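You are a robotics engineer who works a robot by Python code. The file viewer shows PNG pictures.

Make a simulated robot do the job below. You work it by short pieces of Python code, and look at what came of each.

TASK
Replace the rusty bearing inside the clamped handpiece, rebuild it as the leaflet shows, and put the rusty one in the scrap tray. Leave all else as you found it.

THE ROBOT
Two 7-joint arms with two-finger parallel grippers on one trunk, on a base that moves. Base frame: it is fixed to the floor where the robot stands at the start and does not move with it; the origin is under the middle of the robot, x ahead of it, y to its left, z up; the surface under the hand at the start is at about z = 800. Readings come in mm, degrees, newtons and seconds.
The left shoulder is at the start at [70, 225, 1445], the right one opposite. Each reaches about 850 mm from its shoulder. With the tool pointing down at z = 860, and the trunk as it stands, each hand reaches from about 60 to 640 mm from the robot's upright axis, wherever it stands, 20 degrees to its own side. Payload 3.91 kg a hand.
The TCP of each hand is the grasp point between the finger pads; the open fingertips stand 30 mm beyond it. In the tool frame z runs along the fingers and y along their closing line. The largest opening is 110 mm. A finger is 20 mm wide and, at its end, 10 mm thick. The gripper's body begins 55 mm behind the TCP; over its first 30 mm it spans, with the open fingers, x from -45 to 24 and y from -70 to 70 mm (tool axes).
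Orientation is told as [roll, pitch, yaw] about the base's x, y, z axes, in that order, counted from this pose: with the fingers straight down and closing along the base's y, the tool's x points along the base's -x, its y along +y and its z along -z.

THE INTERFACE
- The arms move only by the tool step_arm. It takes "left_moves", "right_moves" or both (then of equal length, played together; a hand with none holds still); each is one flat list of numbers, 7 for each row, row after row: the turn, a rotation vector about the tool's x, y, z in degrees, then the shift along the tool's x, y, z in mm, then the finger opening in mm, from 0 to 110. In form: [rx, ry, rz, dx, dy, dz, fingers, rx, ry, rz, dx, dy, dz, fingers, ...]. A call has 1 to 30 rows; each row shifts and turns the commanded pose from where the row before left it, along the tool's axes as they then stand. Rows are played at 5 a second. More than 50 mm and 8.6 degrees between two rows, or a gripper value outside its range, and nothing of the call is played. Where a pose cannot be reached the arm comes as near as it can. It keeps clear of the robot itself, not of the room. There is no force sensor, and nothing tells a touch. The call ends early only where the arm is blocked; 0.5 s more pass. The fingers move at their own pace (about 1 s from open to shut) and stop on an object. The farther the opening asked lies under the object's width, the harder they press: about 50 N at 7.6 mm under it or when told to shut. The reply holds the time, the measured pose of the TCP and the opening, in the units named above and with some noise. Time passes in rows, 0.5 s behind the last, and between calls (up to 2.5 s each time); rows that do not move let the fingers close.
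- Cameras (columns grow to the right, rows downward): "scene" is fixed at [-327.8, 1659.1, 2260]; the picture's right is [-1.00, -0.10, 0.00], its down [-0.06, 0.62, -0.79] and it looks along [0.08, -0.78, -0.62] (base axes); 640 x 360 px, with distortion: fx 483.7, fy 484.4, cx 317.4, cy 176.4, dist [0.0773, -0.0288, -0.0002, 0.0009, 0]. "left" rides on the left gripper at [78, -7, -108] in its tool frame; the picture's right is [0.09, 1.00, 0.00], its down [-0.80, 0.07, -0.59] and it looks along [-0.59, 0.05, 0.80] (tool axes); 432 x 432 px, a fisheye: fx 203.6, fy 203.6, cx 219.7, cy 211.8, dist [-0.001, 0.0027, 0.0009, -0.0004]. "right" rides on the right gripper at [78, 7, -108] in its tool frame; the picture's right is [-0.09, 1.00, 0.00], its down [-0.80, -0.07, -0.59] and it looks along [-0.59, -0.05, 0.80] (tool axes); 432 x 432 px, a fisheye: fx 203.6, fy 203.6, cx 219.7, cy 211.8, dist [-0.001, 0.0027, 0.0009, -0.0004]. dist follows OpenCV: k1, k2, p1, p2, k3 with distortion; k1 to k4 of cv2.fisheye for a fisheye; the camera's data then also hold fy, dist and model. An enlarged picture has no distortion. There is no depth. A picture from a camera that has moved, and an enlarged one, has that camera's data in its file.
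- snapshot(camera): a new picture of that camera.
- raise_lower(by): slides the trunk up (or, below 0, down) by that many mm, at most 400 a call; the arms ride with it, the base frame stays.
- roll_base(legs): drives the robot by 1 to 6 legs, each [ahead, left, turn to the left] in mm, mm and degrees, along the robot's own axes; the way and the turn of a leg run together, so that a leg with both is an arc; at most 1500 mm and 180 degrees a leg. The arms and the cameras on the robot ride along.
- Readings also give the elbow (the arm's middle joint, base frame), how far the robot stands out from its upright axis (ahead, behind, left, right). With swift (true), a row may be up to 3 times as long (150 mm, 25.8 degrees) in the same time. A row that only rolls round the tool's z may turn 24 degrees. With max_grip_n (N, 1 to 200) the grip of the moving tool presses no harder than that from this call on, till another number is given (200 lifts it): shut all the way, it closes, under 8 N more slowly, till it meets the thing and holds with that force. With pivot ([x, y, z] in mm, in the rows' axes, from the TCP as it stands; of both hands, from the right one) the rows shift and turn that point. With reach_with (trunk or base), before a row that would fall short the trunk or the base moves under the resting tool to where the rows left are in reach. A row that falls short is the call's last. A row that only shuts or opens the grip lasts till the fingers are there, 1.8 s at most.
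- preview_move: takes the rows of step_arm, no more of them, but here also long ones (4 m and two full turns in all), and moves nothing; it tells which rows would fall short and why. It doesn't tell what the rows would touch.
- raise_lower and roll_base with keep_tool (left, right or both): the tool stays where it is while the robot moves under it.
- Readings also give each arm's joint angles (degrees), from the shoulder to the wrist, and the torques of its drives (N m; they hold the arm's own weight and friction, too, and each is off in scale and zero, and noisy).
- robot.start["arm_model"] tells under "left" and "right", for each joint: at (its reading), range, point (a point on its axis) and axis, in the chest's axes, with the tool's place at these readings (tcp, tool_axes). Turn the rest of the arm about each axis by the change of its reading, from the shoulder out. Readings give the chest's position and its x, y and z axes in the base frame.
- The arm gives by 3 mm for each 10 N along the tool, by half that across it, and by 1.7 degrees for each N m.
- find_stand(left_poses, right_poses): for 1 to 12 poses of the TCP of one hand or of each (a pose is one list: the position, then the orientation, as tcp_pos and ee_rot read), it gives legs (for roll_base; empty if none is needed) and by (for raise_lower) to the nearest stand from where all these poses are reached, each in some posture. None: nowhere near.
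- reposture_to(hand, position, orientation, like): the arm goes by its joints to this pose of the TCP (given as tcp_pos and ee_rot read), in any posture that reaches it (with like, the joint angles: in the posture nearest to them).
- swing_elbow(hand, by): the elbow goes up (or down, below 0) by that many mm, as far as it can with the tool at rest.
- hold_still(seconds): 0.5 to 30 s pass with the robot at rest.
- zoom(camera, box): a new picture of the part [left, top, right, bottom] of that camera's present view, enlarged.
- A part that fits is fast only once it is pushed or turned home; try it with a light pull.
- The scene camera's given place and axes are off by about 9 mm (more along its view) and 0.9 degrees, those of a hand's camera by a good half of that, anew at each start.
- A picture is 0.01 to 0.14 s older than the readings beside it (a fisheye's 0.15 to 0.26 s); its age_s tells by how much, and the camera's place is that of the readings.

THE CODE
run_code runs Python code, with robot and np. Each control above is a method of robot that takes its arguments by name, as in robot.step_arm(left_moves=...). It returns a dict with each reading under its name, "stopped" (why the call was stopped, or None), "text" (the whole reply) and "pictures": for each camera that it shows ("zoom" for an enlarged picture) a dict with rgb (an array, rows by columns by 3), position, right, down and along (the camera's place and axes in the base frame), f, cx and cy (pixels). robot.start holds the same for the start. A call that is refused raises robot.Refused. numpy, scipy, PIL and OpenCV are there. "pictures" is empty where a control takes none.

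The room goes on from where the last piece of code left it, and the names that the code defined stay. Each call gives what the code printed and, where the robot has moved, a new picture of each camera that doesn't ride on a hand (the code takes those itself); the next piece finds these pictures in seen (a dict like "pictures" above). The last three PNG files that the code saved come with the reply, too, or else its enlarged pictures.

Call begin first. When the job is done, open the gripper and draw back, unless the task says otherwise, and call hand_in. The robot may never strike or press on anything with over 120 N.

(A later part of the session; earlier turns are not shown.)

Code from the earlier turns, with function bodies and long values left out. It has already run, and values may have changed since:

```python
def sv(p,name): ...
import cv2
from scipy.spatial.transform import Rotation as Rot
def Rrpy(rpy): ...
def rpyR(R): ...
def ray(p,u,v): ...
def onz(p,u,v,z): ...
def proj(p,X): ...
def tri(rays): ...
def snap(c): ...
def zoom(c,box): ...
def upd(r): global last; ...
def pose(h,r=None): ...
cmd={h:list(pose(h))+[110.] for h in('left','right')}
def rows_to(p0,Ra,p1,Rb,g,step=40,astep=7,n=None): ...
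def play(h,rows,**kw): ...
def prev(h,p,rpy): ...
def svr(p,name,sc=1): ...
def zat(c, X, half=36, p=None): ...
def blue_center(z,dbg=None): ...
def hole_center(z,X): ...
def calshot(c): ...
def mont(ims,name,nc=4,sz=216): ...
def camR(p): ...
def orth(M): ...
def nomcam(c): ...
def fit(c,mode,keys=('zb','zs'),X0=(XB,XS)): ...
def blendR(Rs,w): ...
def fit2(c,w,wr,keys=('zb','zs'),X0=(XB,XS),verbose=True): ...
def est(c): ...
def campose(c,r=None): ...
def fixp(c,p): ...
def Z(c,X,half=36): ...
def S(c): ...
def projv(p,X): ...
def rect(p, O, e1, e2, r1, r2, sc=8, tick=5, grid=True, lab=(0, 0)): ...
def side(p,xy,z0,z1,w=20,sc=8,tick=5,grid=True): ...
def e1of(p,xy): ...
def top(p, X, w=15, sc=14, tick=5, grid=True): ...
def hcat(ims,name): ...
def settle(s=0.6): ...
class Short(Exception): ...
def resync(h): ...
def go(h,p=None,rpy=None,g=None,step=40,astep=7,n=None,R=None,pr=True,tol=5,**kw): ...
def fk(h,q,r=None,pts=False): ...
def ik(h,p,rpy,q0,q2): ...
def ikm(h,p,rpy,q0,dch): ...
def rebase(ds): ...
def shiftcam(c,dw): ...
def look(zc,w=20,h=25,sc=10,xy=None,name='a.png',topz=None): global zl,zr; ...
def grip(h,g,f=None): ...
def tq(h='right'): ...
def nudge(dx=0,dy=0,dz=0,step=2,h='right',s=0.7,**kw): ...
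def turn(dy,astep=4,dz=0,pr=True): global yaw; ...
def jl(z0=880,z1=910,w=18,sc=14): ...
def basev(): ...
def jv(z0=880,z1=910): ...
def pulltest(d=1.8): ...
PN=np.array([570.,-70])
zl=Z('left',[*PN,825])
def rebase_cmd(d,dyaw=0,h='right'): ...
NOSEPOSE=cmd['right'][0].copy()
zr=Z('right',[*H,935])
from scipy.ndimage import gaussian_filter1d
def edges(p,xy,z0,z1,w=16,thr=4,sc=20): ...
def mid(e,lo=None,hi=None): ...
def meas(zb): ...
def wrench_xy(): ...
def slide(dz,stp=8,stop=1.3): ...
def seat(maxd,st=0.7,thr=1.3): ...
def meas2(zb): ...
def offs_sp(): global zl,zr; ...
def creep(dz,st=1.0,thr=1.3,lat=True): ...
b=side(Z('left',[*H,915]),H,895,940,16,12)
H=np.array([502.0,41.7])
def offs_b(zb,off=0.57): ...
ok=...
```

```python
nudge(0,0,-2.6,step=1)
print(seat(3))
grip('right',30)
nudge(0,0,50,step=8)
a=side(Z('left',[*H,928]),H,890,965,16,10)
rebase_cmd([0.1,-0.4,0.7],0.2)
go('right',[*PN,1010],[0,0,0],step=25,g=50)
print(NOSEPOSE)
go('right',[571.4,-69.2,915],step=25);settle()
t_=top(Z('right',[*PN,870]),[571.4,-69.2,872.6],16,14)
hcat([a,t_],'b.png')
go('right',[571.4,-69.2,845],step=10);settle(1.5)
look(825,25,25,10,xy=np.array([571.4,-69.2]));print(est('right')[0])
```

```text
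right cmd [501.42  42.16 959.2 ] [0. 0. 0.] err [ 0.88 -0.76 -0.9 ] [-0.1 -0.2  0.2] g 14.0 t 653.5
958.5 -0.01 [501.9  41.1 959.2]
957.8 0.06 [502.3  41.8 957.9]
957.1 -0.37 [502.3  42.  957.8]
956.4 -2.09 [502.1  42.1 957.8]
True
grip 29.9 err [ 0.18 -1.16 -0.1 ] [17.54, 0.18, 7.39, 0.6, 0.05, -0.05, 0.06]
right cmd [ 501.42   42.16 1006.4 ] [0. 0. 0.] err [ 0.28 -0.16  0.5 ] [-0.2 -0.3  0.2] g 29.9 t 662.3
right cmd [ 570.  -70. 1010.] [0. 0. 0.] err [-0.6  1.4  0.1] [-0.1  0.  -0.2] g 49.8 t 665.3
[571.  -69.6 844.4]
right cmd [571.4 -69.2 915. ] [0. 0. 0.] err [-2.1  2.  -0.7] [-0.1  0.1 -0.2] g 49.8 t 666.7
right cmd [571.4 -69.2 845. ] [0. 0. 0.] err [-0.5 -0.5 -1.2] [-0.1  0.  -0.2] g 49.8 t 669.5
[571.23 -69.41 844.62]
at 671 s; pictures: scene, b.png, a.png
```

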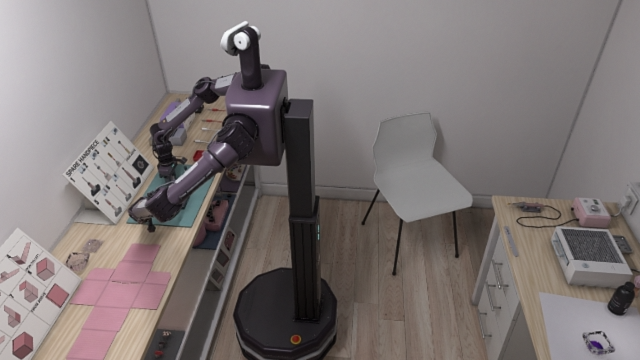

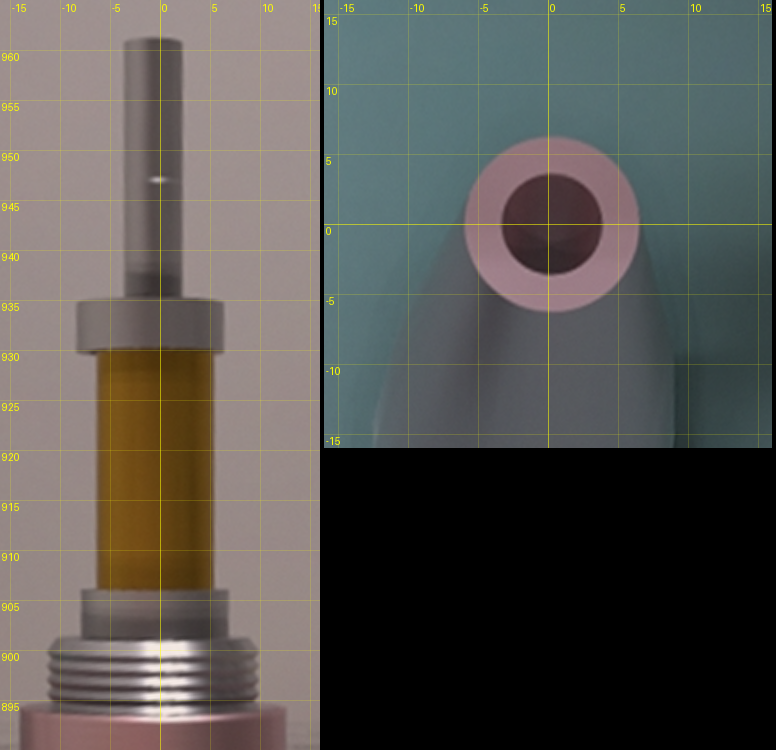

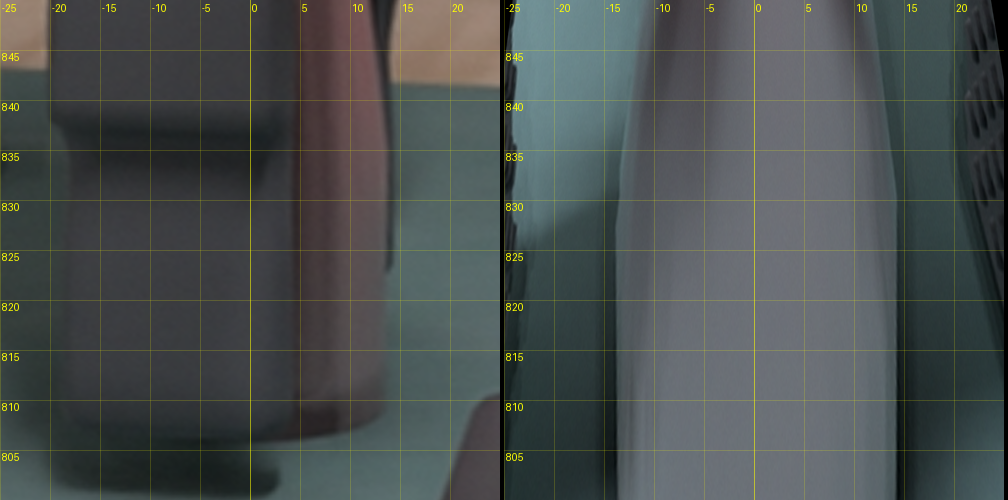

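```python
nudge(-0.4,-0.1,-1.5,s=1.2)
grip('right',0,40);print(tq(),wrench_xy())
nudge(0,0,15,step=3)
go('right',[*PN,1020],step=25)
go('left',[508,200,945],step=15)
yaw=0;turn(90,astep=8);turn(90,astep=8)
H=np.array([502.2,41.7])
go('right',[*H,1020],step=25)
go('right',[*H,1002],step=4);settle(1.8)
look(960,20,20,14)
print(edges(zl,H,968,970),edges(zl,H,950,955),'\n',edges(zr,H,960,965),edges(zr,H,900,905))
```

```text
right cmd [571.  -69.3 843.5] [0. 0. 0.] err [ 0.1  0.  -0.1] [-0.1  0.1 -0.2] g 49.8 t 671.5
grip 25.5 err [ 0.  -0.2 -0.3] [19.37, 1.01, 4.75, -1.11, 0.17, -0.14, 0.09]
[19.37  1.01  4.75 -1.11  0.17 -0.14  0.09] [ 0.57 -0.01]
right cmd [571.  -69.3 858.5] [0. 0. 0.] err [ 0.   0.1 -1. ] [-0.1 -0.1 -0.2] g 25.5 t 676.5
right cmd [ 570.  -70. 1020.] [0. 0. 0.] err [ 0.4 -0.6  1.3] [-0.  -0.1 -0.2] g 25.5 t 679.1
left cmd [508. 200. 945.] [  0. -66. -90.] err [0.  1.8 1. ] [-0.   -0.08  0.08] g 109.8 t 679.8
yaw 90 z 1020.0 err [-0.7 -0.1  0.5] [-0.  -0.3 -0.2] g 25.5 [19.61  0.38  6.45 -2.09  0.13 -0.15  0.09] 49.2
yaw 180 z 1020.0 err [0.3 0.1 0.1] [-0.   0.1  0.1] g 25.5 [18.68  0.48  6.89 -2.5   0.13 -0.09  0.16] -39.9
right cmd [ 502.2   41.7 1020. ] [  0.   0. 180.] err [ 1.4 -0.3 -0.2] [ 0.   0.  -0.2] g 25.5 t 687.5
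right cmd [ 502.2   41.7 1002. ] [  0.   0. 180.] err [ 0.9 -0.6 -1. ] [ 0.   0.  -0.2] g 25.5 t 689.0
[(-15.63, 135), (-12.4, 24), (8.27, 39), (9.95, 25), (11.02, 152)] [(-3.88, 115), (-1.61, 53), (1.98, 197)] 
 [(-14.2, 166), (-13.32, 53), (-11.67, 73), (-10.7, 25), (-10.32, 50), (-9.6, 65), (13.02, 73), (13.75, 347), (14.49, 222), (15.04, 145)] [(-12.06, 54), (-11.35, 319), (-9.95, 292), (-9.08, 253), (-7.68, 172), (-5.91, 118), (-5.44, 175), (-4.86, 22), (-4.38, 21), (5.22, 35), (6.38, 567), (7.49, 74), (7.89, 74), (10.1, 440), (10.94, 383), (12.46, 343)]
at 691 s; pictures: scene, a.png
```

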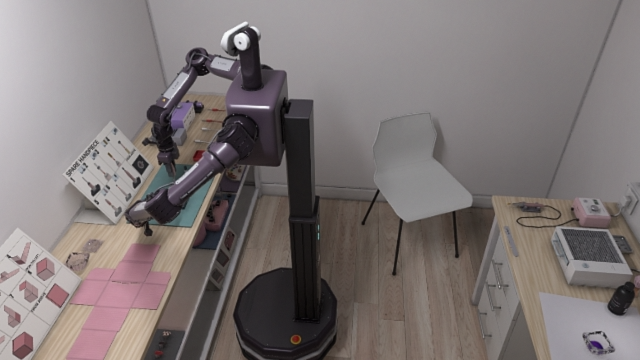

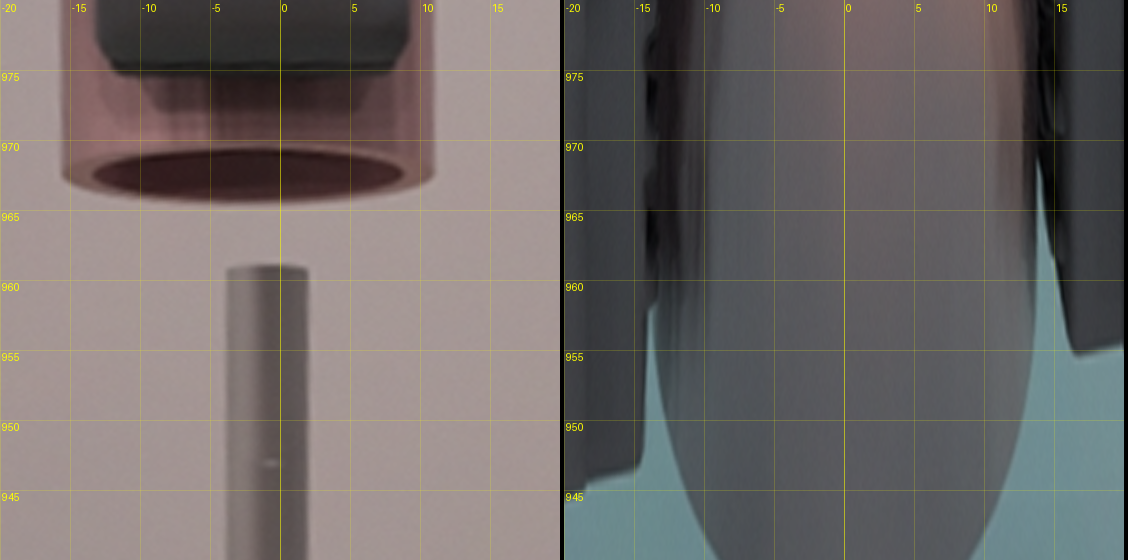

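```python
nudge(-1.2,0.1,0)
nudge(0,0,-29,step=3,s=1.8);print(tq(),wrench_xy())
def offs_n(zb):
    global zl,zr
    zl=Z('left',[*H,(zb+890)/2]);zr=Z('right',[*H,zb-25])
    n=mid(edges(zl,H,zb+1,zb+2.5));b=mid(edges(zl,H,886,888,15))
    print('L nose',n,'body',b,edges(zl,H,897,899,13))
    print('R nose',edges(zr,H,zb-6,zb-4),'\nR low',edges(zr,H,872,874))
    hcat([side(zl,H,880,zb+15,20,10),side(zr,H,zb-70,zb+10,20,10)],'a.png')
offs_n(938.5)
```

```text
right cmd [ 501.    41.8 1002. ] [  0.   0. 180.] err [-0.3 -0.2 -0.4] [ 0.   0.1 -0.2] g 25.5 t 691.1
right cmd [501.   41.8 973. ] [  0.   0. 180.] err [-1.1 -0.2 -0.1] [ 0.   0.  -0.2] g 25.5 t 694.2
[17.89 -0.14  6.64 -0.82  0.03 -0.16  0.08] [ 0.38 -0.16]
L nose (-0.6850000000000005, 26.59) body (-14.37, 0.0) [(-11.28, 111), (-1.71, 69), (-0.27, 44), (1.14, 33), (2.39, 71), (8.33, 42), (9.45, 86)]
R nose [(-14.04, 38), (-13.65, 86), (-13.25, 44), (-12.71, 38), (-12.01, 42), (-11.7, 28), (-11.27, 57), (-10.21, 39), (-9.34, 54), (12.83, 62), (13.36, 238), (15.12, 418), (15.71, 70)] 
R low [(-15.52, 30), (-14.8, 131), (-13.1, 309), (-11.71, 91), (-11.12, 25), (-10.26, 26), (-9.45, 55), (-7.2, 100), (-6.41, 25), (-5.81, 27), (-5.38, 27), (7.05, 46), (7.95, 116), (8.77, 242), (9.78, 51), (11.09, 167), (12.06, 349), (13.14, 24), (13.92, 664), (15.78, 220)]
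at 696 s; pictures: scene, a.png
```

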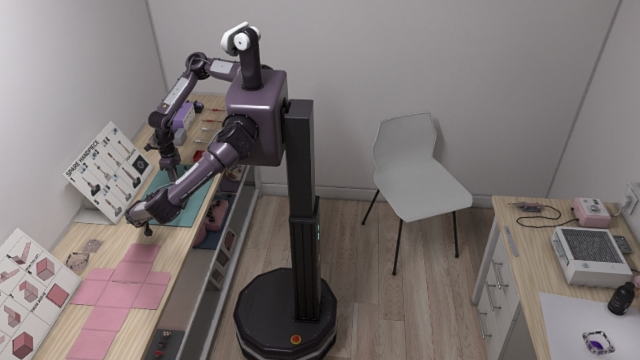

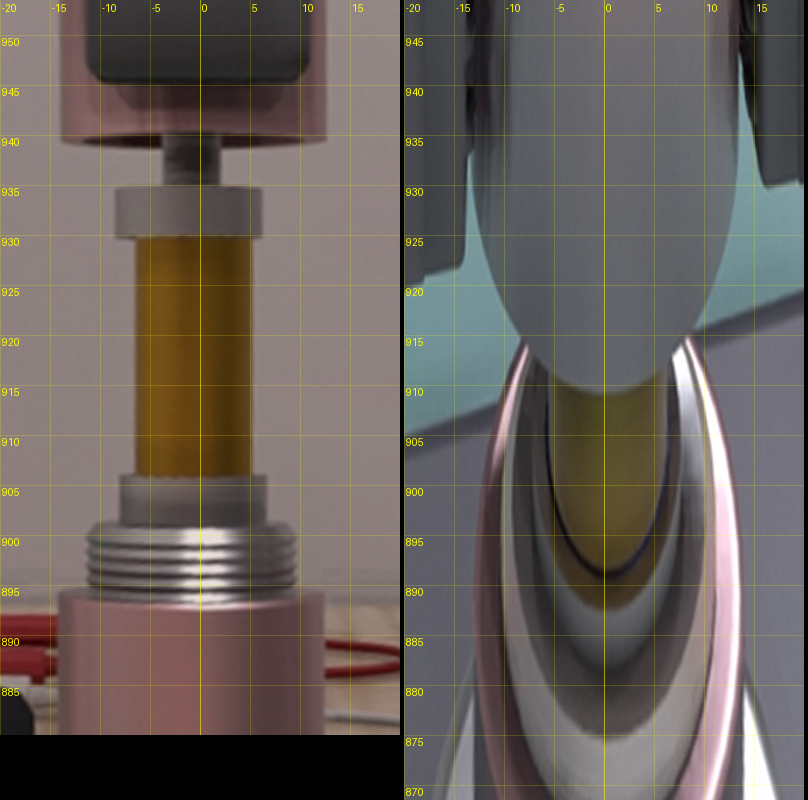

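```python
nudge(0.2,0.35,0,s=1)
ok=creep(-33,st=3,thr=1.6);settle(1.2)
offs_n(906.5)
```

```text
right cmd [501.2   42.15 973.  ] [  0.   0. 180.] err [-1.   -0.95  0.5 ] [ 0.   0.1 -0.2] g 25.5 t 696.7
[501.2   42.15 970.  ] [-0.1   0.95 -1.8 ] 0.32 F [ 0.24 -0.03]
[501.2   42.15 967.  ] [-0.6  -1.35 -1.6 ] 0.51 F [ 0.13 -0.05]
[501.2   42.15 964.  ] [-0.8   0.65  0.2 ] 0.28 F [ 0.1 -0. ]
[501.2   42.15 961.  ] [-0.4   0.35 -2.1 ] -0.5 F [ 0.15 -0.1 ]
[501.2   42.15 958.  ] [ 0.7   1.45 -0.3 ] 0.38 F [ 0.35 -0.23]
[501.2   42.15 955.  ] [-0.2  -0.45 -2.2 ] 0.79 F [ 0.37 -0.17]
[501.2   42.15 952.  ] [ 1.2  -0.45 -1.6 ] 0.58 F [ 0.25 -0.11]
[501.2   42.15 949.  ] [ 0.3  -0.35  0.2 ] 0.51 F [ 0.17 -0.19]
[501.2   42.15 946.  ] [ 0.   -0.65 -1.1 ] 0.67 F [ 0.81 -0.29]
[501.1   42.19 943.  ] [ 0.9  -1.39 -0.7 ] 0.78 F [1.15 0.11]
[500.96  42.17 940.  ] [ 0.14 -0.47 -1.2 ] 0.86 F [1.17 0.25]
L nose (-1.3900000000000006, 26.64) body (-14.44, 0.0) [(-11.4, 113), (7.89, 35), (9.34, 96)]
R nose [(-13.57, 74), (-13.12, 37), (-12.68, 103), (-12.08, 36), (-11.01, 37), (-9.89, 37), (-9.04, 49), (-5.41, 23), (13.08, 77), (13.83, 159), (15.24, 274), (15.71, 44)] 
R low [(-15.75, 34), (-14.99, 52), (-14.16, 95), (-13.45, 246), (-10.85, 80), (-7.91, 28), (-6.07, 27), (-4.87, 30), (-4.1, 29), (-3.56, 35), (3.76, 25), (4.46, 45), (6.28, 27), (8.65, 38), (9.32, 21), (10.97, 125), (13.55, 735), (14.65, 305), (15.67, 30)]
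at 712 s; pictures: scene, a.png
```

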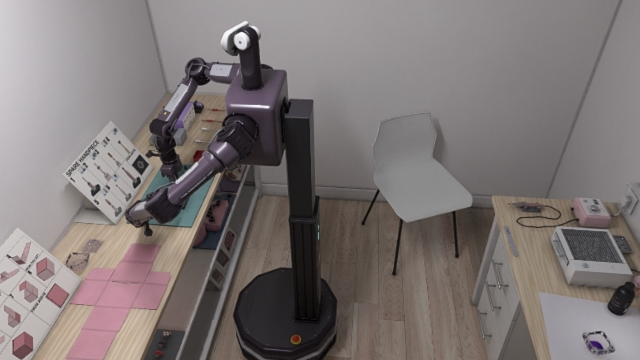

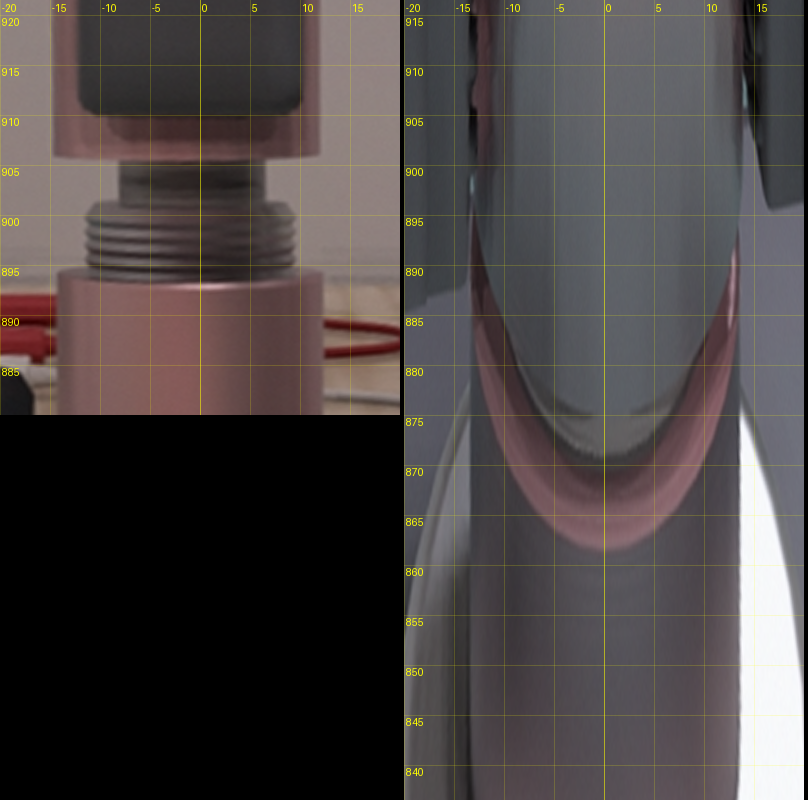

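```python
nudge(-0.25,0,0)
ok=creep(-9,st=1,thr=1.5)
jv().save('a.png');print(tq())
```

```text
right cmd [500.71  42.17 940.  ] [  0.   0. 180.] err [ 0.39 -0.47 -1.2 ] [ 0.1 -0.  -0.2] g 25.5 t 712.7
[500.59  42.16 939.  ] [-2.29 -0.06 -0.8 ] -0.36 F [1.06 0.89]
[500.46  42.06 938.  ] [ 0.84 -0.36 -0.1 ] -0.32 F [ 0.5  -0.12]
[500.4   42.07 937.  ] [-0.3  -0.27  0.3 ] 0.0 F [0.32 0.04]
[500.4   42.07 936.  ] [-0.4  -0.77  0.8 ] -0.26 F [ 0.12 -0.06]
[500.4   42.07 935.  ] [0.2  0.53 1.1 ] -0.37 F [-0.  0.]
[500.4   42.07 934.  ] [ 0.7   0.23 -1.2 ] -0.41 F [ 0.1  -0.01]
[500.4   42.07 933.  ] [ 0.5  -0.77 -1.9 ] 0.37 F [1.38 0.59]
[500.24  42.   932.  ] [ 0.66 -0.8  -0.9 ] -0.45 F [ 1.65 -0.55]
[500.04  42.06 931.  ] [ 0.86 -0.76  0.1 ] -1.35 F [1.7  0.51]
[17.26  0.62  5.75 -0.91  0.38 -0.36  0.18]
at 722 s; pictures: scene, a.png
```

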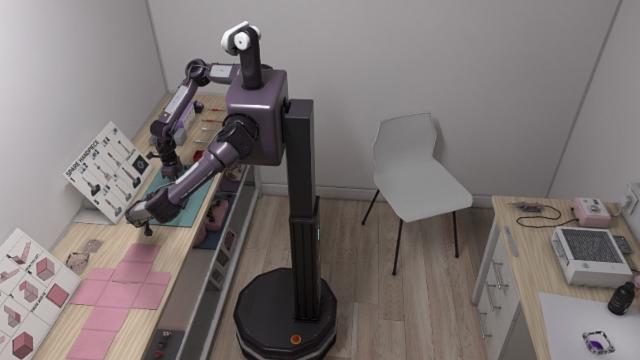

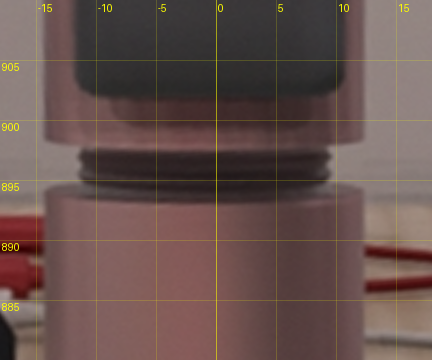

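```python
ims=[];tin=0
for i in range(3):
    turn(-60,astep=5,dz=-0.25);tin+=60;settle();ims.append(jv())
hcat(ims,'a.png');basev().save('b.png')
```

```text
yaw 120 z 930.75 err [ 1.06 -0.46  0.15] [ 0.14 -0.04 -0.2 ] g 25.5 [15.24  0.96  5.35  0.49 -0.6   0.1   0.18] 29.6
yaw 60 z 930.5 err [0.16 0.04 1.  ] [ 0.09 -0.05 -0.1 ] g 25.5 [14.76  1.42  5.75  0.87 -0.82  0.06  0.15] 85.0
yaw 0 z 930.25 err [ 0.26 -0.36  0.95] [-0.1 -0.1 -0.3] g 25.5 [14.55  0.65  5.91  1.97 -0.59  0.23  0.17] 140.9
at 732 s; pictures: scene, a.png, b.png
```

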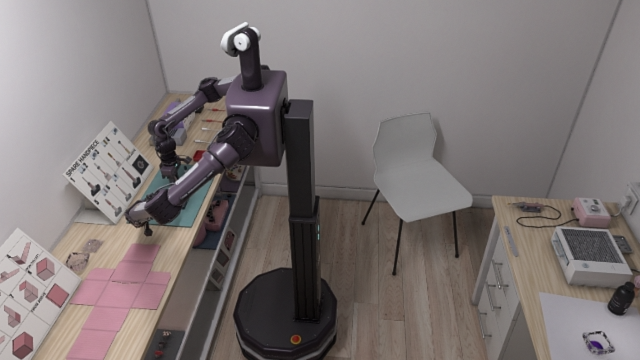

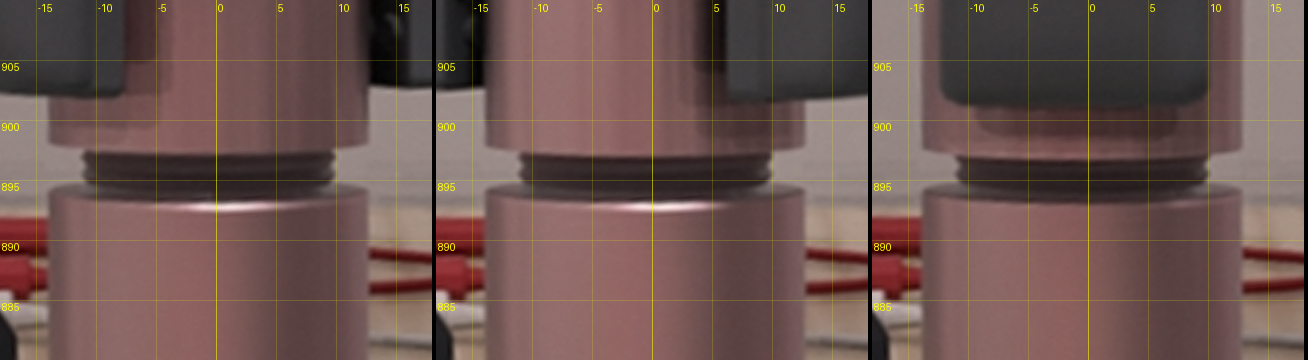

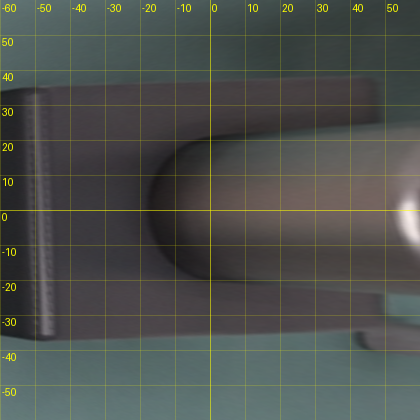

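```python
def relax(n=3):
    for i in range(n):
        F=wrench_xy()
        if np.linalg.norm(F)<1.0: break
        c=np.clip(-F*0.14,-0.6,0.6);nudge(c[0],c[1],0,pr=False,s=0.7)
    return wrench_xy()
def stroke(deg=270,back=270,f=40):
    global tin
    nudge(0,0,1.2,pr=False)
    grip('right',45)
    turn(back/2,astep=8,pr=False);turn(back/2,astep=8);settle(1.2)
    grip('right',0,f);print('F',wrench_xy(),'->',relax())
    nudge(0,0,-1.2,pr=False)
    ims=[]
    for i in range(int(round(deg/90))):
        turn(-90,astep=6,dz=-0.375);tin+=90;settle();print(tin,'F',relax(1));ims.append(jv())
    return ims
hcat(stroke(),'a.png');basev().save('b.png')
```

```text
grip 45.5 err [ 0.76  0.44 -0.25] [17.33, 0.72, 7.31, 2.33, 0.02, -0.08, 0.14]
yaw 270.0 z 931.45 err [ 1.46 -1.06  0.05] [ 0.2 -0.1 -0. ] g 45.5 [16.89  0.33  5.83 -0.4  -0.03 -0.01  0.1 ] -112.4
grip 25.3 err [ 0.76 -0.96  0.55] [17.17, 0.02, 6.38, -0.06, 0.03, 0.48, 0.12]
F [-2.31  0.95] -> [ 0.2  -0.71]
yaw 180.0 z 929.875 err [ 1.74 -1.03  1.92] [ 0.3 -0.  -0.1] g 25.3 [15.72  1.5   5.85  0.28 -0.8   0.    0.17] -31.2
270 F [-0.14  0.21]
yaw 90.0 z 929.5 err [ 1.19 -1.35  2.  ] [-0.1 -0.1 -0.3] g 25.3 [18.04 -1.3   8.19  2.47  0.7  -0.02  0.09] 52.3
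360 F [0.66 2.33]
yaw 0.0 z 929.125 err [-0.13 -0.24  0.88] [-0.2  0.1 -0.2] g 25.3 [17.96 -0.37  7.96  1.89  0.24 -0.27  0.13] 140.6
450 F [1.07 0.72]
at 764 s; pictures: scene, a.png, b.png
```

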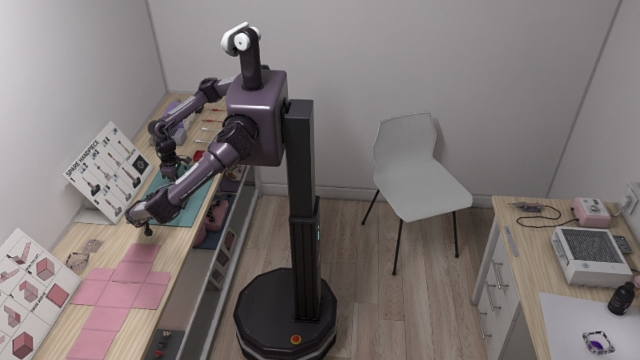

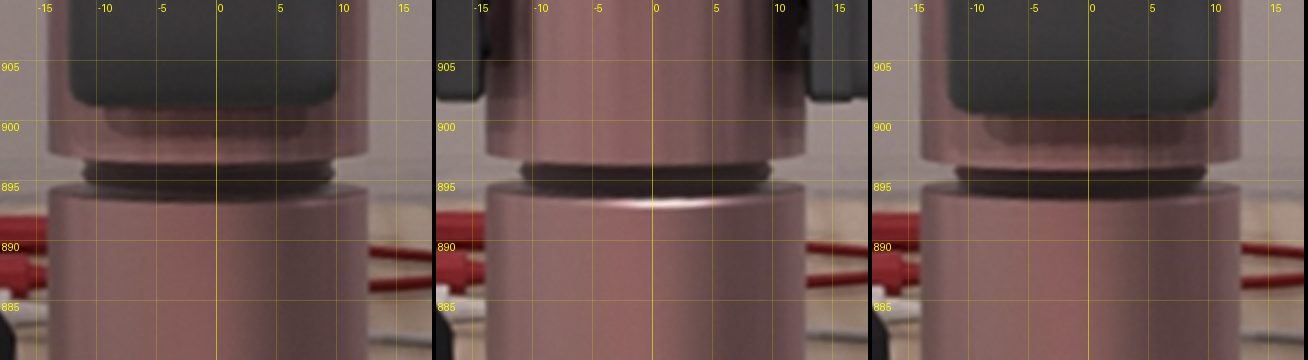

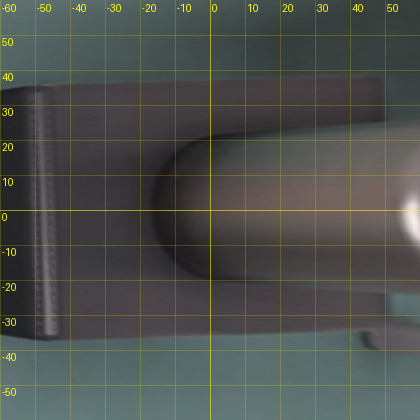

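```python
a=stroke();b=stroke()
hcat([a[-1]]+b,'a.png');basev().save('b.png')
```

```text
grip 45.4 err [1.32 0.97 0.77] [17.54, 0.52, 7.28, 2.08, 0.02, -0.09, 0.14]
yaw 270.0 z 930.325 err [ 0.72 -1.63  1.27] [ 0.   0.  -0.2] g 45.4 [18.51 -0.19  6.29 -1.25  0.11 -0.07  0.15] -110.8
grip 25.4 err [ 0.52 -0.53  1.47] [17.33, -0.34, 6.17, -0.07, 0.05, 0.44, 0.12]
F [-2.14  0.89] -> [ 0.89 -1.22]
yaw 180.0 z 928.75 err [-0.22 -0.2   2.65] [ 0.2  0.2 -0.8] g 25.4 [18.08  2.    6.86 -1.07 -0.27 -0.64  0.12] -30.5
540 F [ 1.02 -2.01]
yaw 90.0 z 928.375 err [1.06 0.61 2.23] [ 0.1 -0.  -0.8] g 25.4 [18.18  2.22  7.46  0.87 -0.35 -0.64  0.16] 52.7
630 F [ 1.04 -2.29]
yaw 0.0 z 928.0 err [ 1.42 -0.02  2.2 ] [-0.1 -0.1 -0.6] g 25.4 [16.08  0.62  6.98  2.81 -0.19  0.22  0.12] 141.5
720 F [-0.13  1.65]
grip 45.4 err [0.61 1.86 1.4 ] [17.22, 0.77, 6.94, 2.24, 0.06, -0.07, 0.13]
yaw 270.0 z 929.2 err [-1.19 -1.04  3.1 ] [-0.2  0.1 -0.6] g 45.4 [18.4   1.01  6.5  -0.91 -0.01 -0.13  0.17] -110.8
grip 24.9 err [1.31 0.96 3.3 ] [17.34, 0.61, 5.18, -1.48, -0.16, -0.24, 0.13]
F [ 0.48 -0.88] -> [0.49 0.87]
time_s: 818.5
left_tcp_pos: [509.0, 202.6, 946.7]
left_ee_rot: [0.2, -66.0, -90.2]
left_grip_width: 109.8
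left_joint angles: [58.1, 41.2, -99.9, 76.2, -14.7, 39.5, 41.3]
left_joint torques: [16.37, 0.56, 6.93, 3.83, 1.06, 0.64, 0.04]
left_elbow: [290.7, 555.6, 1247.8]
right_tcp_pos: [502.9, 41.7, 932.2]
right_ee_rot: [0.1, -0.2, 179.5]
right_grip_width: 24.9
right_joint angles: [79.1, 24.2, -109.0, 82.5, -65.5, -7.0, -31.1]
right_joint torques: [15.06, -1.07, 7.19, 1.54, 0.66, 0.25, 0.2]
right_elbow: [367.0, -179.7, 1322.0]
right joints allow a turn about the tool's z of: [210.0, -160.0]
trunk travel left (down, up): [-873.0, 67.0]
robot x, y, heading: [18.1, 146.3, -0.1]
stands out: [586.0, 265.0, 480.0, 407.0]
chest position: [26.6, 149.9, 1377.7]
chest axes: [[1.0, -0.0014, -0.0043], [0.0014, 1.0, 0.0], [0.0043, 0.0, 1.0]]
Traceback (most recent call last):
  File "code105", line 1, in <module>
    a=stroke();b=stroke()
                 ~~~~~~^^
  File "code104", line 16, in stroke
    turn(-90,astep=6,dz=-0.375);tin+=90;settle();print(tin,'F',relax(1));ims.append(jv())
    ~~~~^^^^^^^^^^^^^^^^^^^^^^^
  File "code40", line 7, in turn
    r=go('right',p0+[0,0,dz],R=Rb,astep=astep,pr=False);yaw+=dy
  File "code17", line 15, in go
    print(r['text']); raise Short()
                      ^^^^^^^^^^^^^
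Short
at 818 s; pictures: scene, 1160_zoom.png, 1165_zoom.png, 1170_zoom.png
```

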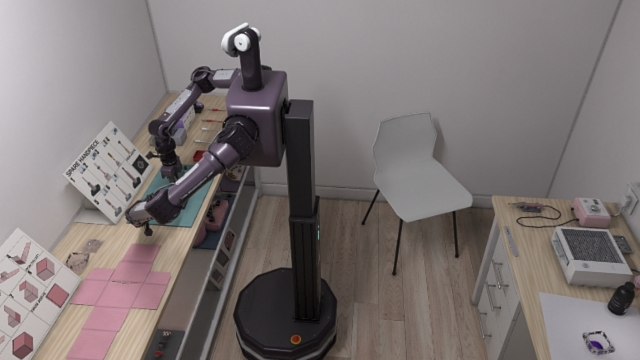

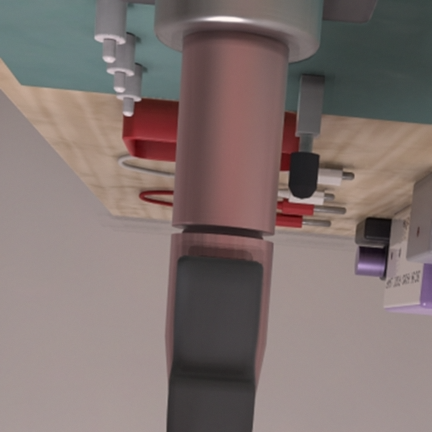

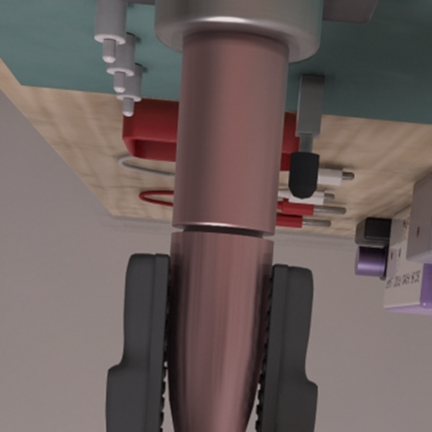

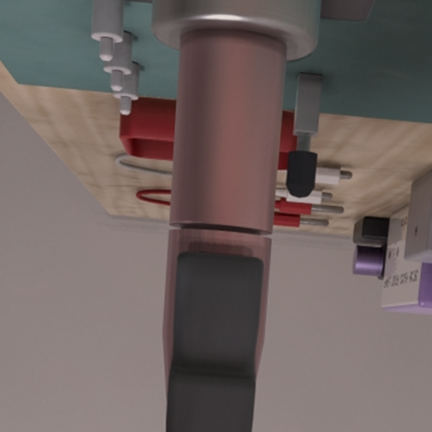

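```python
yaw=180;tin=810
rebase_cmd([0.5,0,3.0],-0.5)
settle();ims=[jv()];print(relax())
for i in range(2):
    turn(-90,astep=6,dz=-0.375);tin+=90;settle();print(tin,'F',relax(1));ims.append(jv())
hcat(ims,'a.png');basev().save('b.png')
```

```text
[-0.28  1.54]
yaw 90 z 930.25 err [0.54 0.26 1.25] [ 0.   0.  -0.4] g 24.9 [16.51 -1.09  7.18  1.77  0.59 -0.05  0.18] 52.9
900 F [1.24 1.29]
yaw 0 z 929.875 err [-1.73  1.15  2.42] [ 0.   0.1 -0.2] g 24.9 [17.3   1.18  7.06  1.02  0.37 -0.59  0.1 ] 141.3
990 F [ 2.23 -0.37]
at 832 s; pictures: scene, a.png, b.png
```

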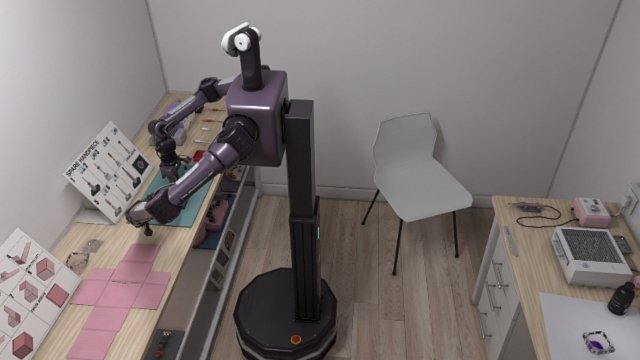

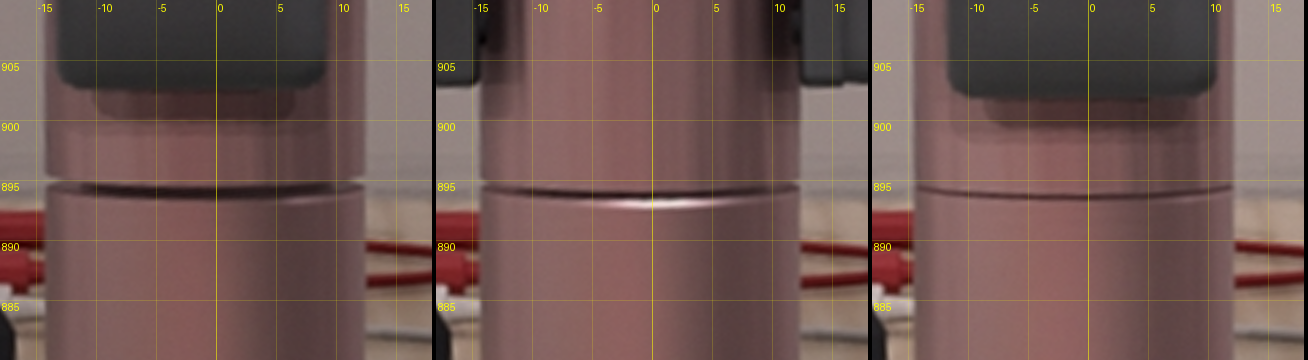

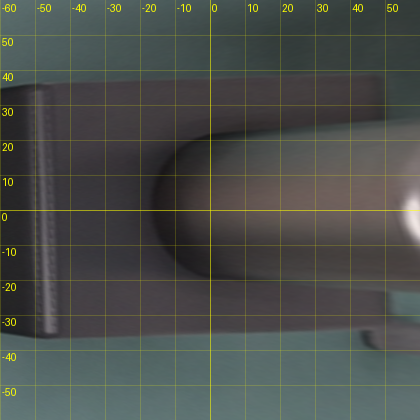

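```python
nudge(0,0,1.0,pr=False)
grip('right',45)
turn(90,astep=8,pr=False);turn(80,astep=8);nudge(0,0,-2.5,s=1.2)
grip('right',0,50);print('F',wrench_xy(),'->',relax())
def base_angle():
    p=Z('left',[*H,830],50)
    raw,a,b=top(p,[*H,829],60,5,grid=False)
    g=gaussian_filter1d(raw.astype(float)[...,1],1.5,axis=0,order=1)
    out=[]
    for lo,hi,sg in((28,46,-1),(-46,-28,1)):
        rows=np.where((b>lo)&(b<hi))[0];cols=np.where((a>-38)&(a<30))[0]
        k=np.argmax(sg*g[np.ix_(rows,cols)],axis=0);yy=b[rows][k]
        out.append(np.degrees(np.arctan(np.polyfit(a[cols],yy,1)[0])))
    return round(np.mean(out),2)
print('base',base_angle())
nudge(0,0,-2.2,pr=False,tol=8);print(tq())
def turn(dy,astep=4,dz=0,pr=True):
    global yaw
    p0,Ra,g=cmd['right']
    Rb=Rot.from_euler('z',dy,degrees=True).as_matrix()@Ra
    r=go('right',p0+[0,0,dz],R=Rb,astep=astep,pr=False,tol=8);yaw+=dy
    t,Rm=pose('right')
    if pr: print('yaw',yaw,'err',t-cmd['right'][0],np.degrees(Rot.from_matrix(Rm@Rb.T).as_rotvec())[2].round(2),'g',r['right_grip_width'],tq())
b0=base_angle();ims=[]
for d in(30,15,10,10,10,10,10):
    turn(-d,astep=3,dz=-d/240);tin+=d;ba=base_angle();print('  tin',tin,'base',ba)
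    if abs(ba-b0)>1.2 or tq()[6]>0.55: break
hcat([jl(),basev()],'a.png')
```

```text
grip 45.2 err [-1.15 -0.22  0.83] [17.38, 0.23, 6.81, 2.32, 0.05, -0.06, 0.08]
yaw 170 z 930.875 err [-1.15  0.38  0.52] [ 0.04  0.2  -0.4 ] g 45.2 [18.03  0.29  6.56 -0.4  -0.01 -0.07  0.14] -15.5
right cmd [501.05  41.12 928.38] [  0.    0.  169.5] err [0.95 0.78 2.33] [-0.06  0.22 -0.6 ] g 45.2 t 840.9
grip 25.9 err [-0.15  0.48  2.02] [17.0, 0.6, 5.98, 0.51, -0.46, 0.26, 0.12]
F [-2.08 -0.82] -> [0.18 0.86]
base 0.6
[15.9  -0.16  5.76 -0.58  0.69 -0.21  0.16]
yaw 140 err [-0.72  0.33  4.25] -0.0 g 25.9 [16.37 -0.24  6.68 -0.04  0.63 -0.15  0.17]
  tin 1020 base -0.63
at 850 s; pictures: scene, a.png
```

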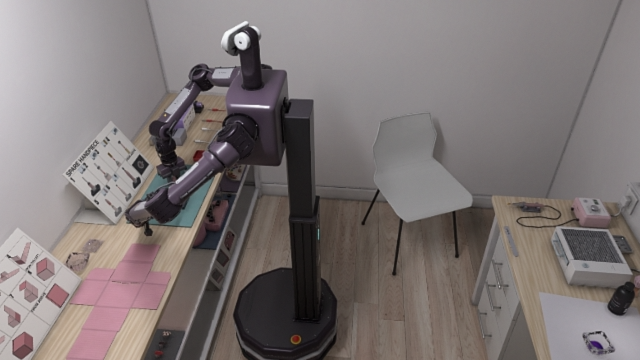

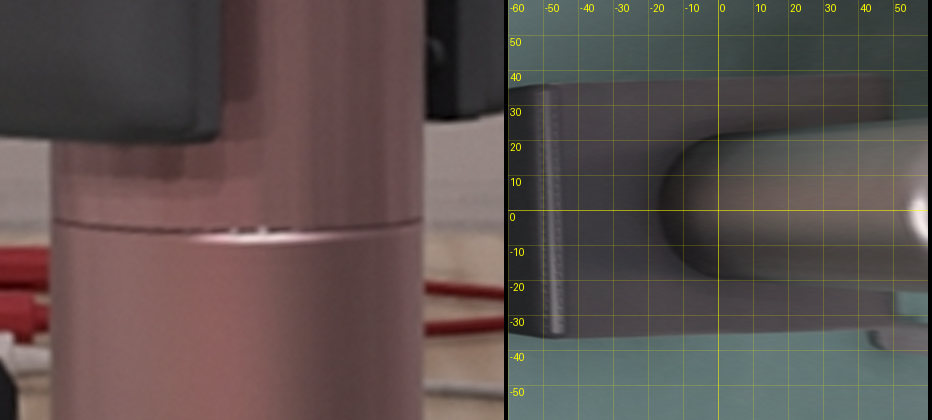

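```python
def base_angle():
    p=Z('left',[*H,830],50)
    raw,a,b=top(p,[*H,829],60,5,grid=False)
    f=raw.astype(float);f=cv2.GaussianBlur(f[...,1]-f[...,0],(0,0),2)
    g=np.gradient(f,axis=0)
    out=[]
    for lo,hi,sg in((28,46,-1),(-46,-28,1)):
        rows=np.where((b>lo)&(b<hi))[0];cols=np.where((a>-38)&(a<30))[0]
        k=np.argmax(sg*g[np.ix_(rows,cols)],axis=0);yy=b[rows][k]
        out.append(np.degrees(np.arctan(np.polyfit(a[cols],yy,1)[0])))
    return round(np.mean(out),2)
print([base_angle() for i in range(3)])
nudge(0,0,-1,pr=False,tol=8)
b0=base_angle();ims=[]
for d in(15,10,10,10,8,8,8,8,8):
    turn(-d,astep=3,dz=-d/240);tin+=d;ba=base_angle();print('  tin',tin,'base',ba)
    if abs(ba-b0)>1.2 or tq()[6]>0.55: break
hcat([jl(),basev()],'a.png')
```

```text
[np.float64(1.8), np.float64(1.67), np.float64(1.75)]
yaw 125 err [-0.72  0.23  5.21] -0.2 g 25.9 [15.14  0.74  6.01 -0.38  0.39 -0.39  0.18]
  tin 1035 base 1.75
yaw 115 err [-0.72  0.23  5.25] 0.1 g 25.9 [15.12  0.66  6.19 -0.04  0.34 -0.32  0.16]
  tin 1045 base 1.7
yaw 105 err [-0.72  0.33  5.3 ] -0.1 g 25.9 [15.32 -0.33  6.43 -0.11  0.6  -0.26  0.2 ]
  tin 1055 base 1.76
yaw 95 err [-0.72  0.33  5.24] 0.2 g 25.9 [15.51  0.9   6.1  -0.44  0.33 -0.48  0.31]
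  tin 1065 base 1.77
yaw 87 err [-0.72  0.33  5.27] 0.2 g 25.9 [14.84  1.13  6.22 -0.06  0.35 -0.32  0.37]
  tin 1073 base 1.73
yaw 79 err [-0.72  0.33  5.2 ] 0.4 g 25.9 [15.47  1.15  6.24 -0.15  0.37 -0.38  0.51]
  tin 1081 base 1.68
yaw 71 err [0.68 2.13 3.54] 0.3 g 26.0 [15.36  1.41  6.1   0.46  0.24 -0.31  0.35]
  tin 1089 base 1.69
yaw 63 err [0.68 1.83 3.27] 0.1 g 25.3 [15.31  0.3   6.46 -0.11  0.39 -0.37  0.38]
  tin 1097 base 1.74
yaw 55 err [1.08 2.43 3.1 ] 1.2 g 25.5 [15.63  1.41  6.26  0.17  0.12 -0.28  0.7 ]
  tin 1105 base 1.72
at 860 s; pictures: scene, a.png
```

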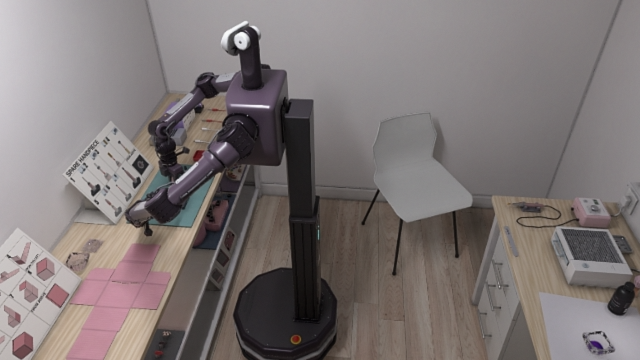

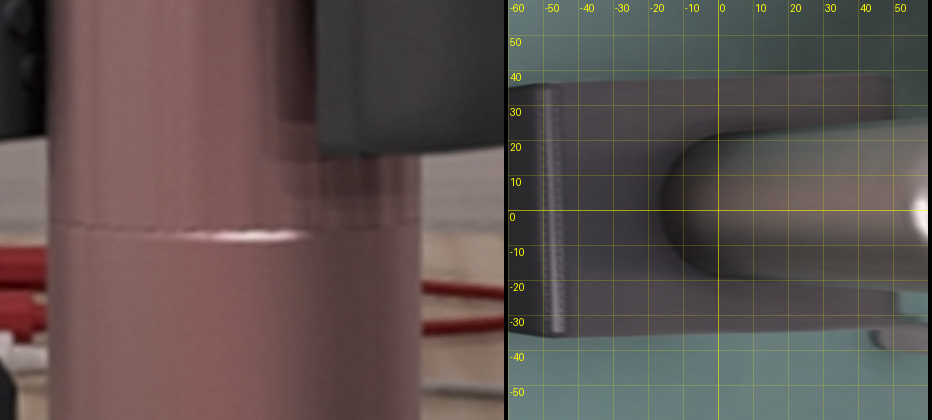

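```python
turn(1.2,astep=2)
nudge(0,0,3,step=1,tol=8);print(tq());a=jl()
nudge(0,0,2,step=1,tol=8);print(tq());b=jl()
nudge(0,0,-2,step=1,tol=8)
grip('right',48)
nudge(0,0,80,step=10,tol=8)
e=[]
go('right',[*H,1012],[0,0,0],tol=8,astep=8);settle(1);yaw=0
print(pose('right')[0]-cmd['right'][0])
hcat([a,b],'b.png')
look(950,16,18,14,topz=961)
```

```text
yaw 56.2 err [1.08 2.43 3.1 ] -0.2 g 25.5 [15.57  1.66  5.53  1.14 -0.09 -0.23  0.29]
right cmd [501.62  41.37 927.7 ] [ 0.   0.  55.7] err [1.08 2.33 0.1 ] [ 0.22 -0.03 -0.2 ] g 25.5 t 861.1
[17.72  1.87  6.59  1.49 -0.88 -0.03  0.36]
right cmd [501.62  41.37 929.7 ] [ 0.   0.  55.7] err [ 1.18  2.23 -1.9 ] [ 0.   0.  -0.5] g 25.5 t 862.5
[20.39  0.75  8.79  2.17 -0.73  0.    0.15]
right cmd [501.62  41.37 927.7 ] [ 0.   0.  55.7] err [0.68 0.73 0.9 ] [ 0.   0.  -0.5] g 25.5 t 863.7
grip 48.3 err [-0.22  0.73  1.8 ] [17.36, 0.05, 6.8, 1.42, 0.02, -0.11, 0.09]
right cmd [ 501.62   41.37 1007.7 ] [ 0.   0.  55.7] err [ 1.08 -0.17  1.6 ] [ 0.   0.  -0.5] g 48.3 t 868.0
right cmd [ 502.2   41.7 1012. ] [0. 0. 0.] err [-0.2  1.6  1.8] [-0.1  0.2 -0.5] g 48.3 t 870.5
[0.1 1.1 2.1]
at 872 s; pictures: scene, b.png, a.png
```

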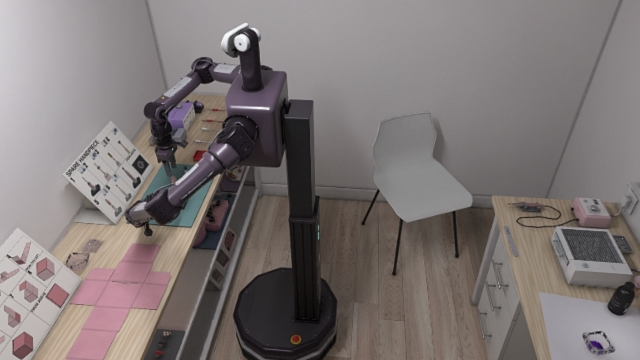

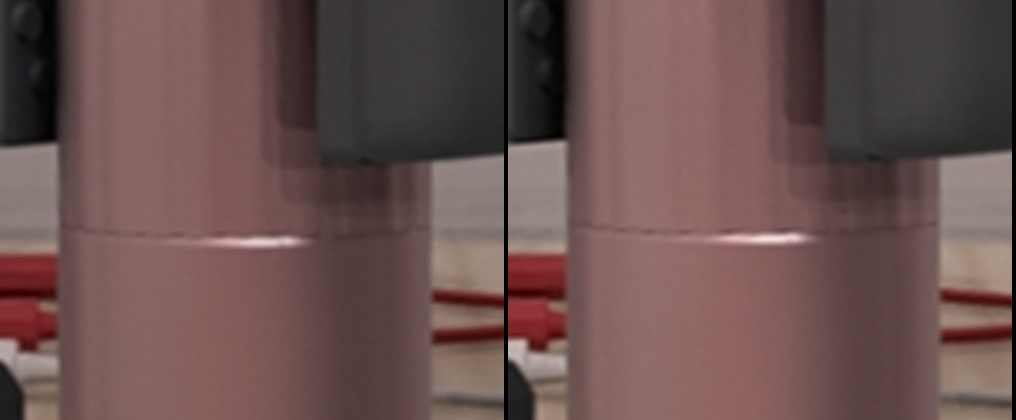

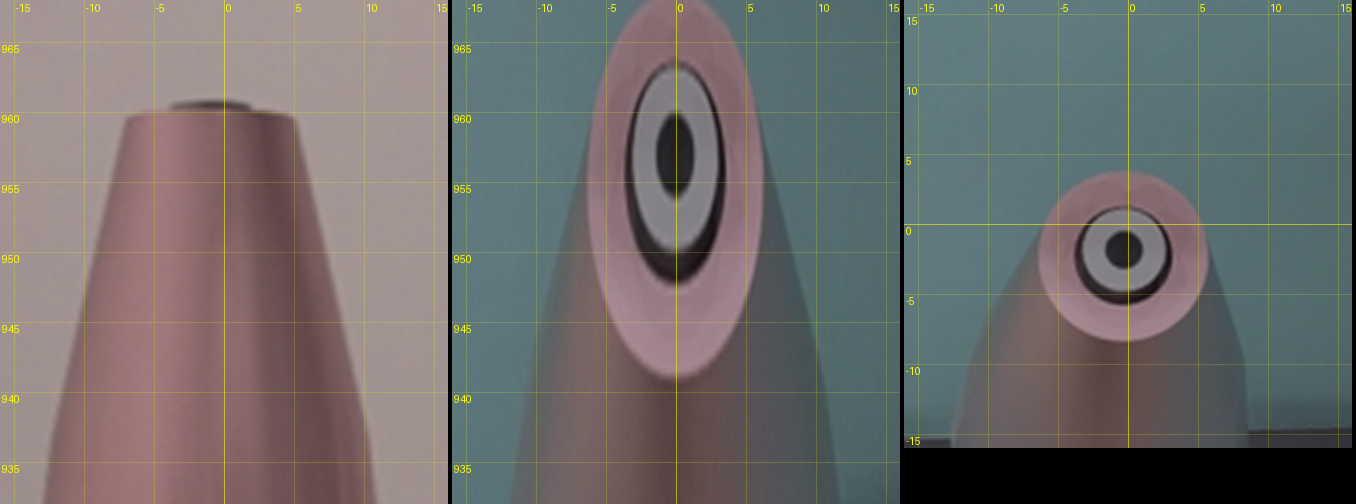

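```python
rebase_cmd([0.2,0.7,1.7],-0.4)
PS=np.array([536.3,-167.9])
go('right',[*PS,1012],[0,0,0],g=30,step=25)
go('left',[555,195,905],[0,-62,-90],step=20)
go('right',[*PS,900],step=25)
go('right',[*PS,873],step=6);settle(1.6)
look(846,18,20,12,xy=PS,topz=856);print(est('right')[0])
```

```text
right cmd [ 536.3 -167.9 1012. ] [0. 0. 0.] err [-1.2 -1.5 -0.4] [ 0.   0.2 -0.2] g 30.5 t 873.9
left cmd [555. 195. 905.] [  0. -62. -90.] err [ 0.7 -0.5  1.2] [ 0.    0.09 -0.18] g 109.8 t 875.2
right cmd [ 536.3 -167.9  900. ] [0. 0. 0.] err [ 0.3 -0.5 -0.8] [ 0.   0.2 -0.2] g 30.5 t 876.8
right cmd [ 536.3 -167.9  873. ] [0. 0. 0.] err [-1.5 -1.9 -0.1] [ 0.   0.2 -0.2] g 30.5 t 878.4
[ 535.74 -168.63  872.93]
at 880 s; pictures: scene, a.png
```

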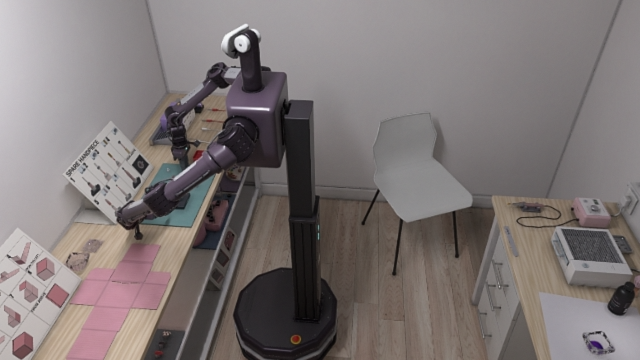

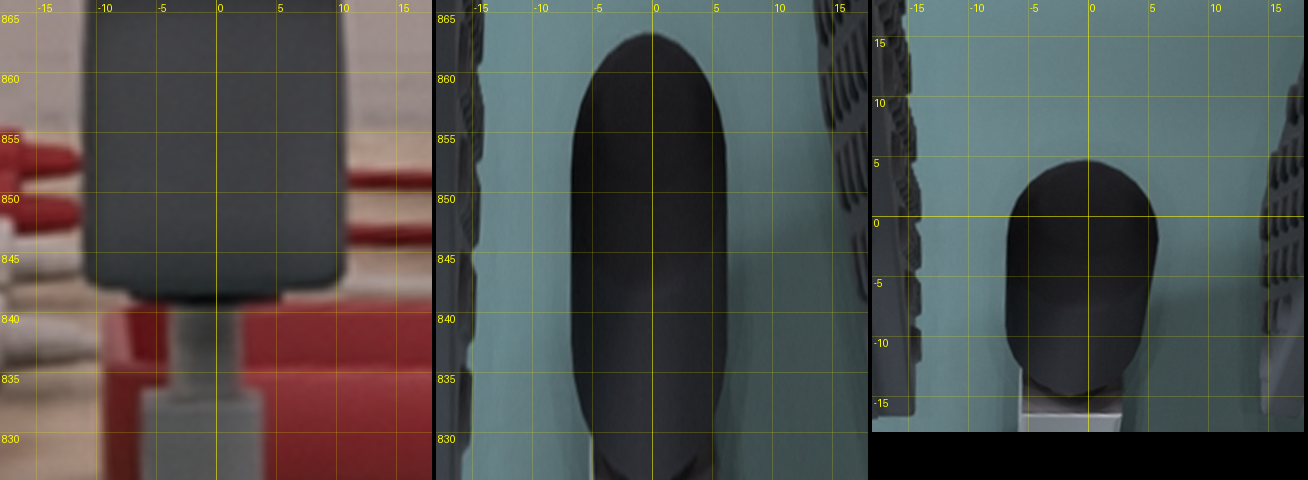

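```python
nudge(0,1.0,0,s=1.5)
grip('right',0,45);print(tq(),wrench_xy())
relax(2)
nudge(0,0,20,step=2);print(tq())
a=side(Z('left',[*PS,846]),PS,825,875,15,12)
go('right',[*PS,1035],step=25)
go('left',[508,172,975],[0,-58,-90],step=20)
H=np.array([502.2,41.9])
go('right',[*H,1035],step=25)
go('right',[*H,1020],step=4);settle(1.8)
a.save('b.png')
look(966,10,14,22,topz=961)
```

```text
right cmd [ 536.3 -166.9  873. ] [0. 0. 0.] err [-1.4 -2.7 -0.2] [ 0.   0.2 -0.2] g 30.5 t 880.4
grip 11.2 err [ 0.3 -1.4 -1.5] [17.49, 2.68, 5.76, -0.59, 0.02, -0.11, 0.14]
[17.49  2.68  5.76 -0.59  0.02 -0.11  0.14] [ 0.06 -0.18]
right cmd [ 536.3 -166.9  893. ] [0. 0. 0.] err [-1.3 -0.4 -1.6] [-0.1  0.2 -0.2] g 11.2 t 886.5
[17.29  2.46  6.26 -0.31  0.06 -0.04  0.1 ]
right cmd [ 536.3 -167.9 1035. ] [0. 0. 0.] err [-1.7 -2.8 -1.2] [ 0.1  0.2 -0.2] g 11.2 t 888.9
left cmd [508. 172. 975.] [ -0. -58. -90.] err [ 1.8  0.8 -0.7] [-0.1   0.16  0.25] g 109.8 t 890.4
right cmd [ 502.2   41.9 1035. ] [0. 0. 0.] err [ 0.5 -0.9 -0.5] [ 0.   0.2 -0.2] g 11.2 t 893.4
right cmd [ 502.2   41.9 1020. ] [0. 0. 0.] err [ 0.  -0.9 -0.6] [ 0.   0.2 -0.2] g 11.2 t 894.7
at 896 s; pictures: scene, b.png, a.png
```

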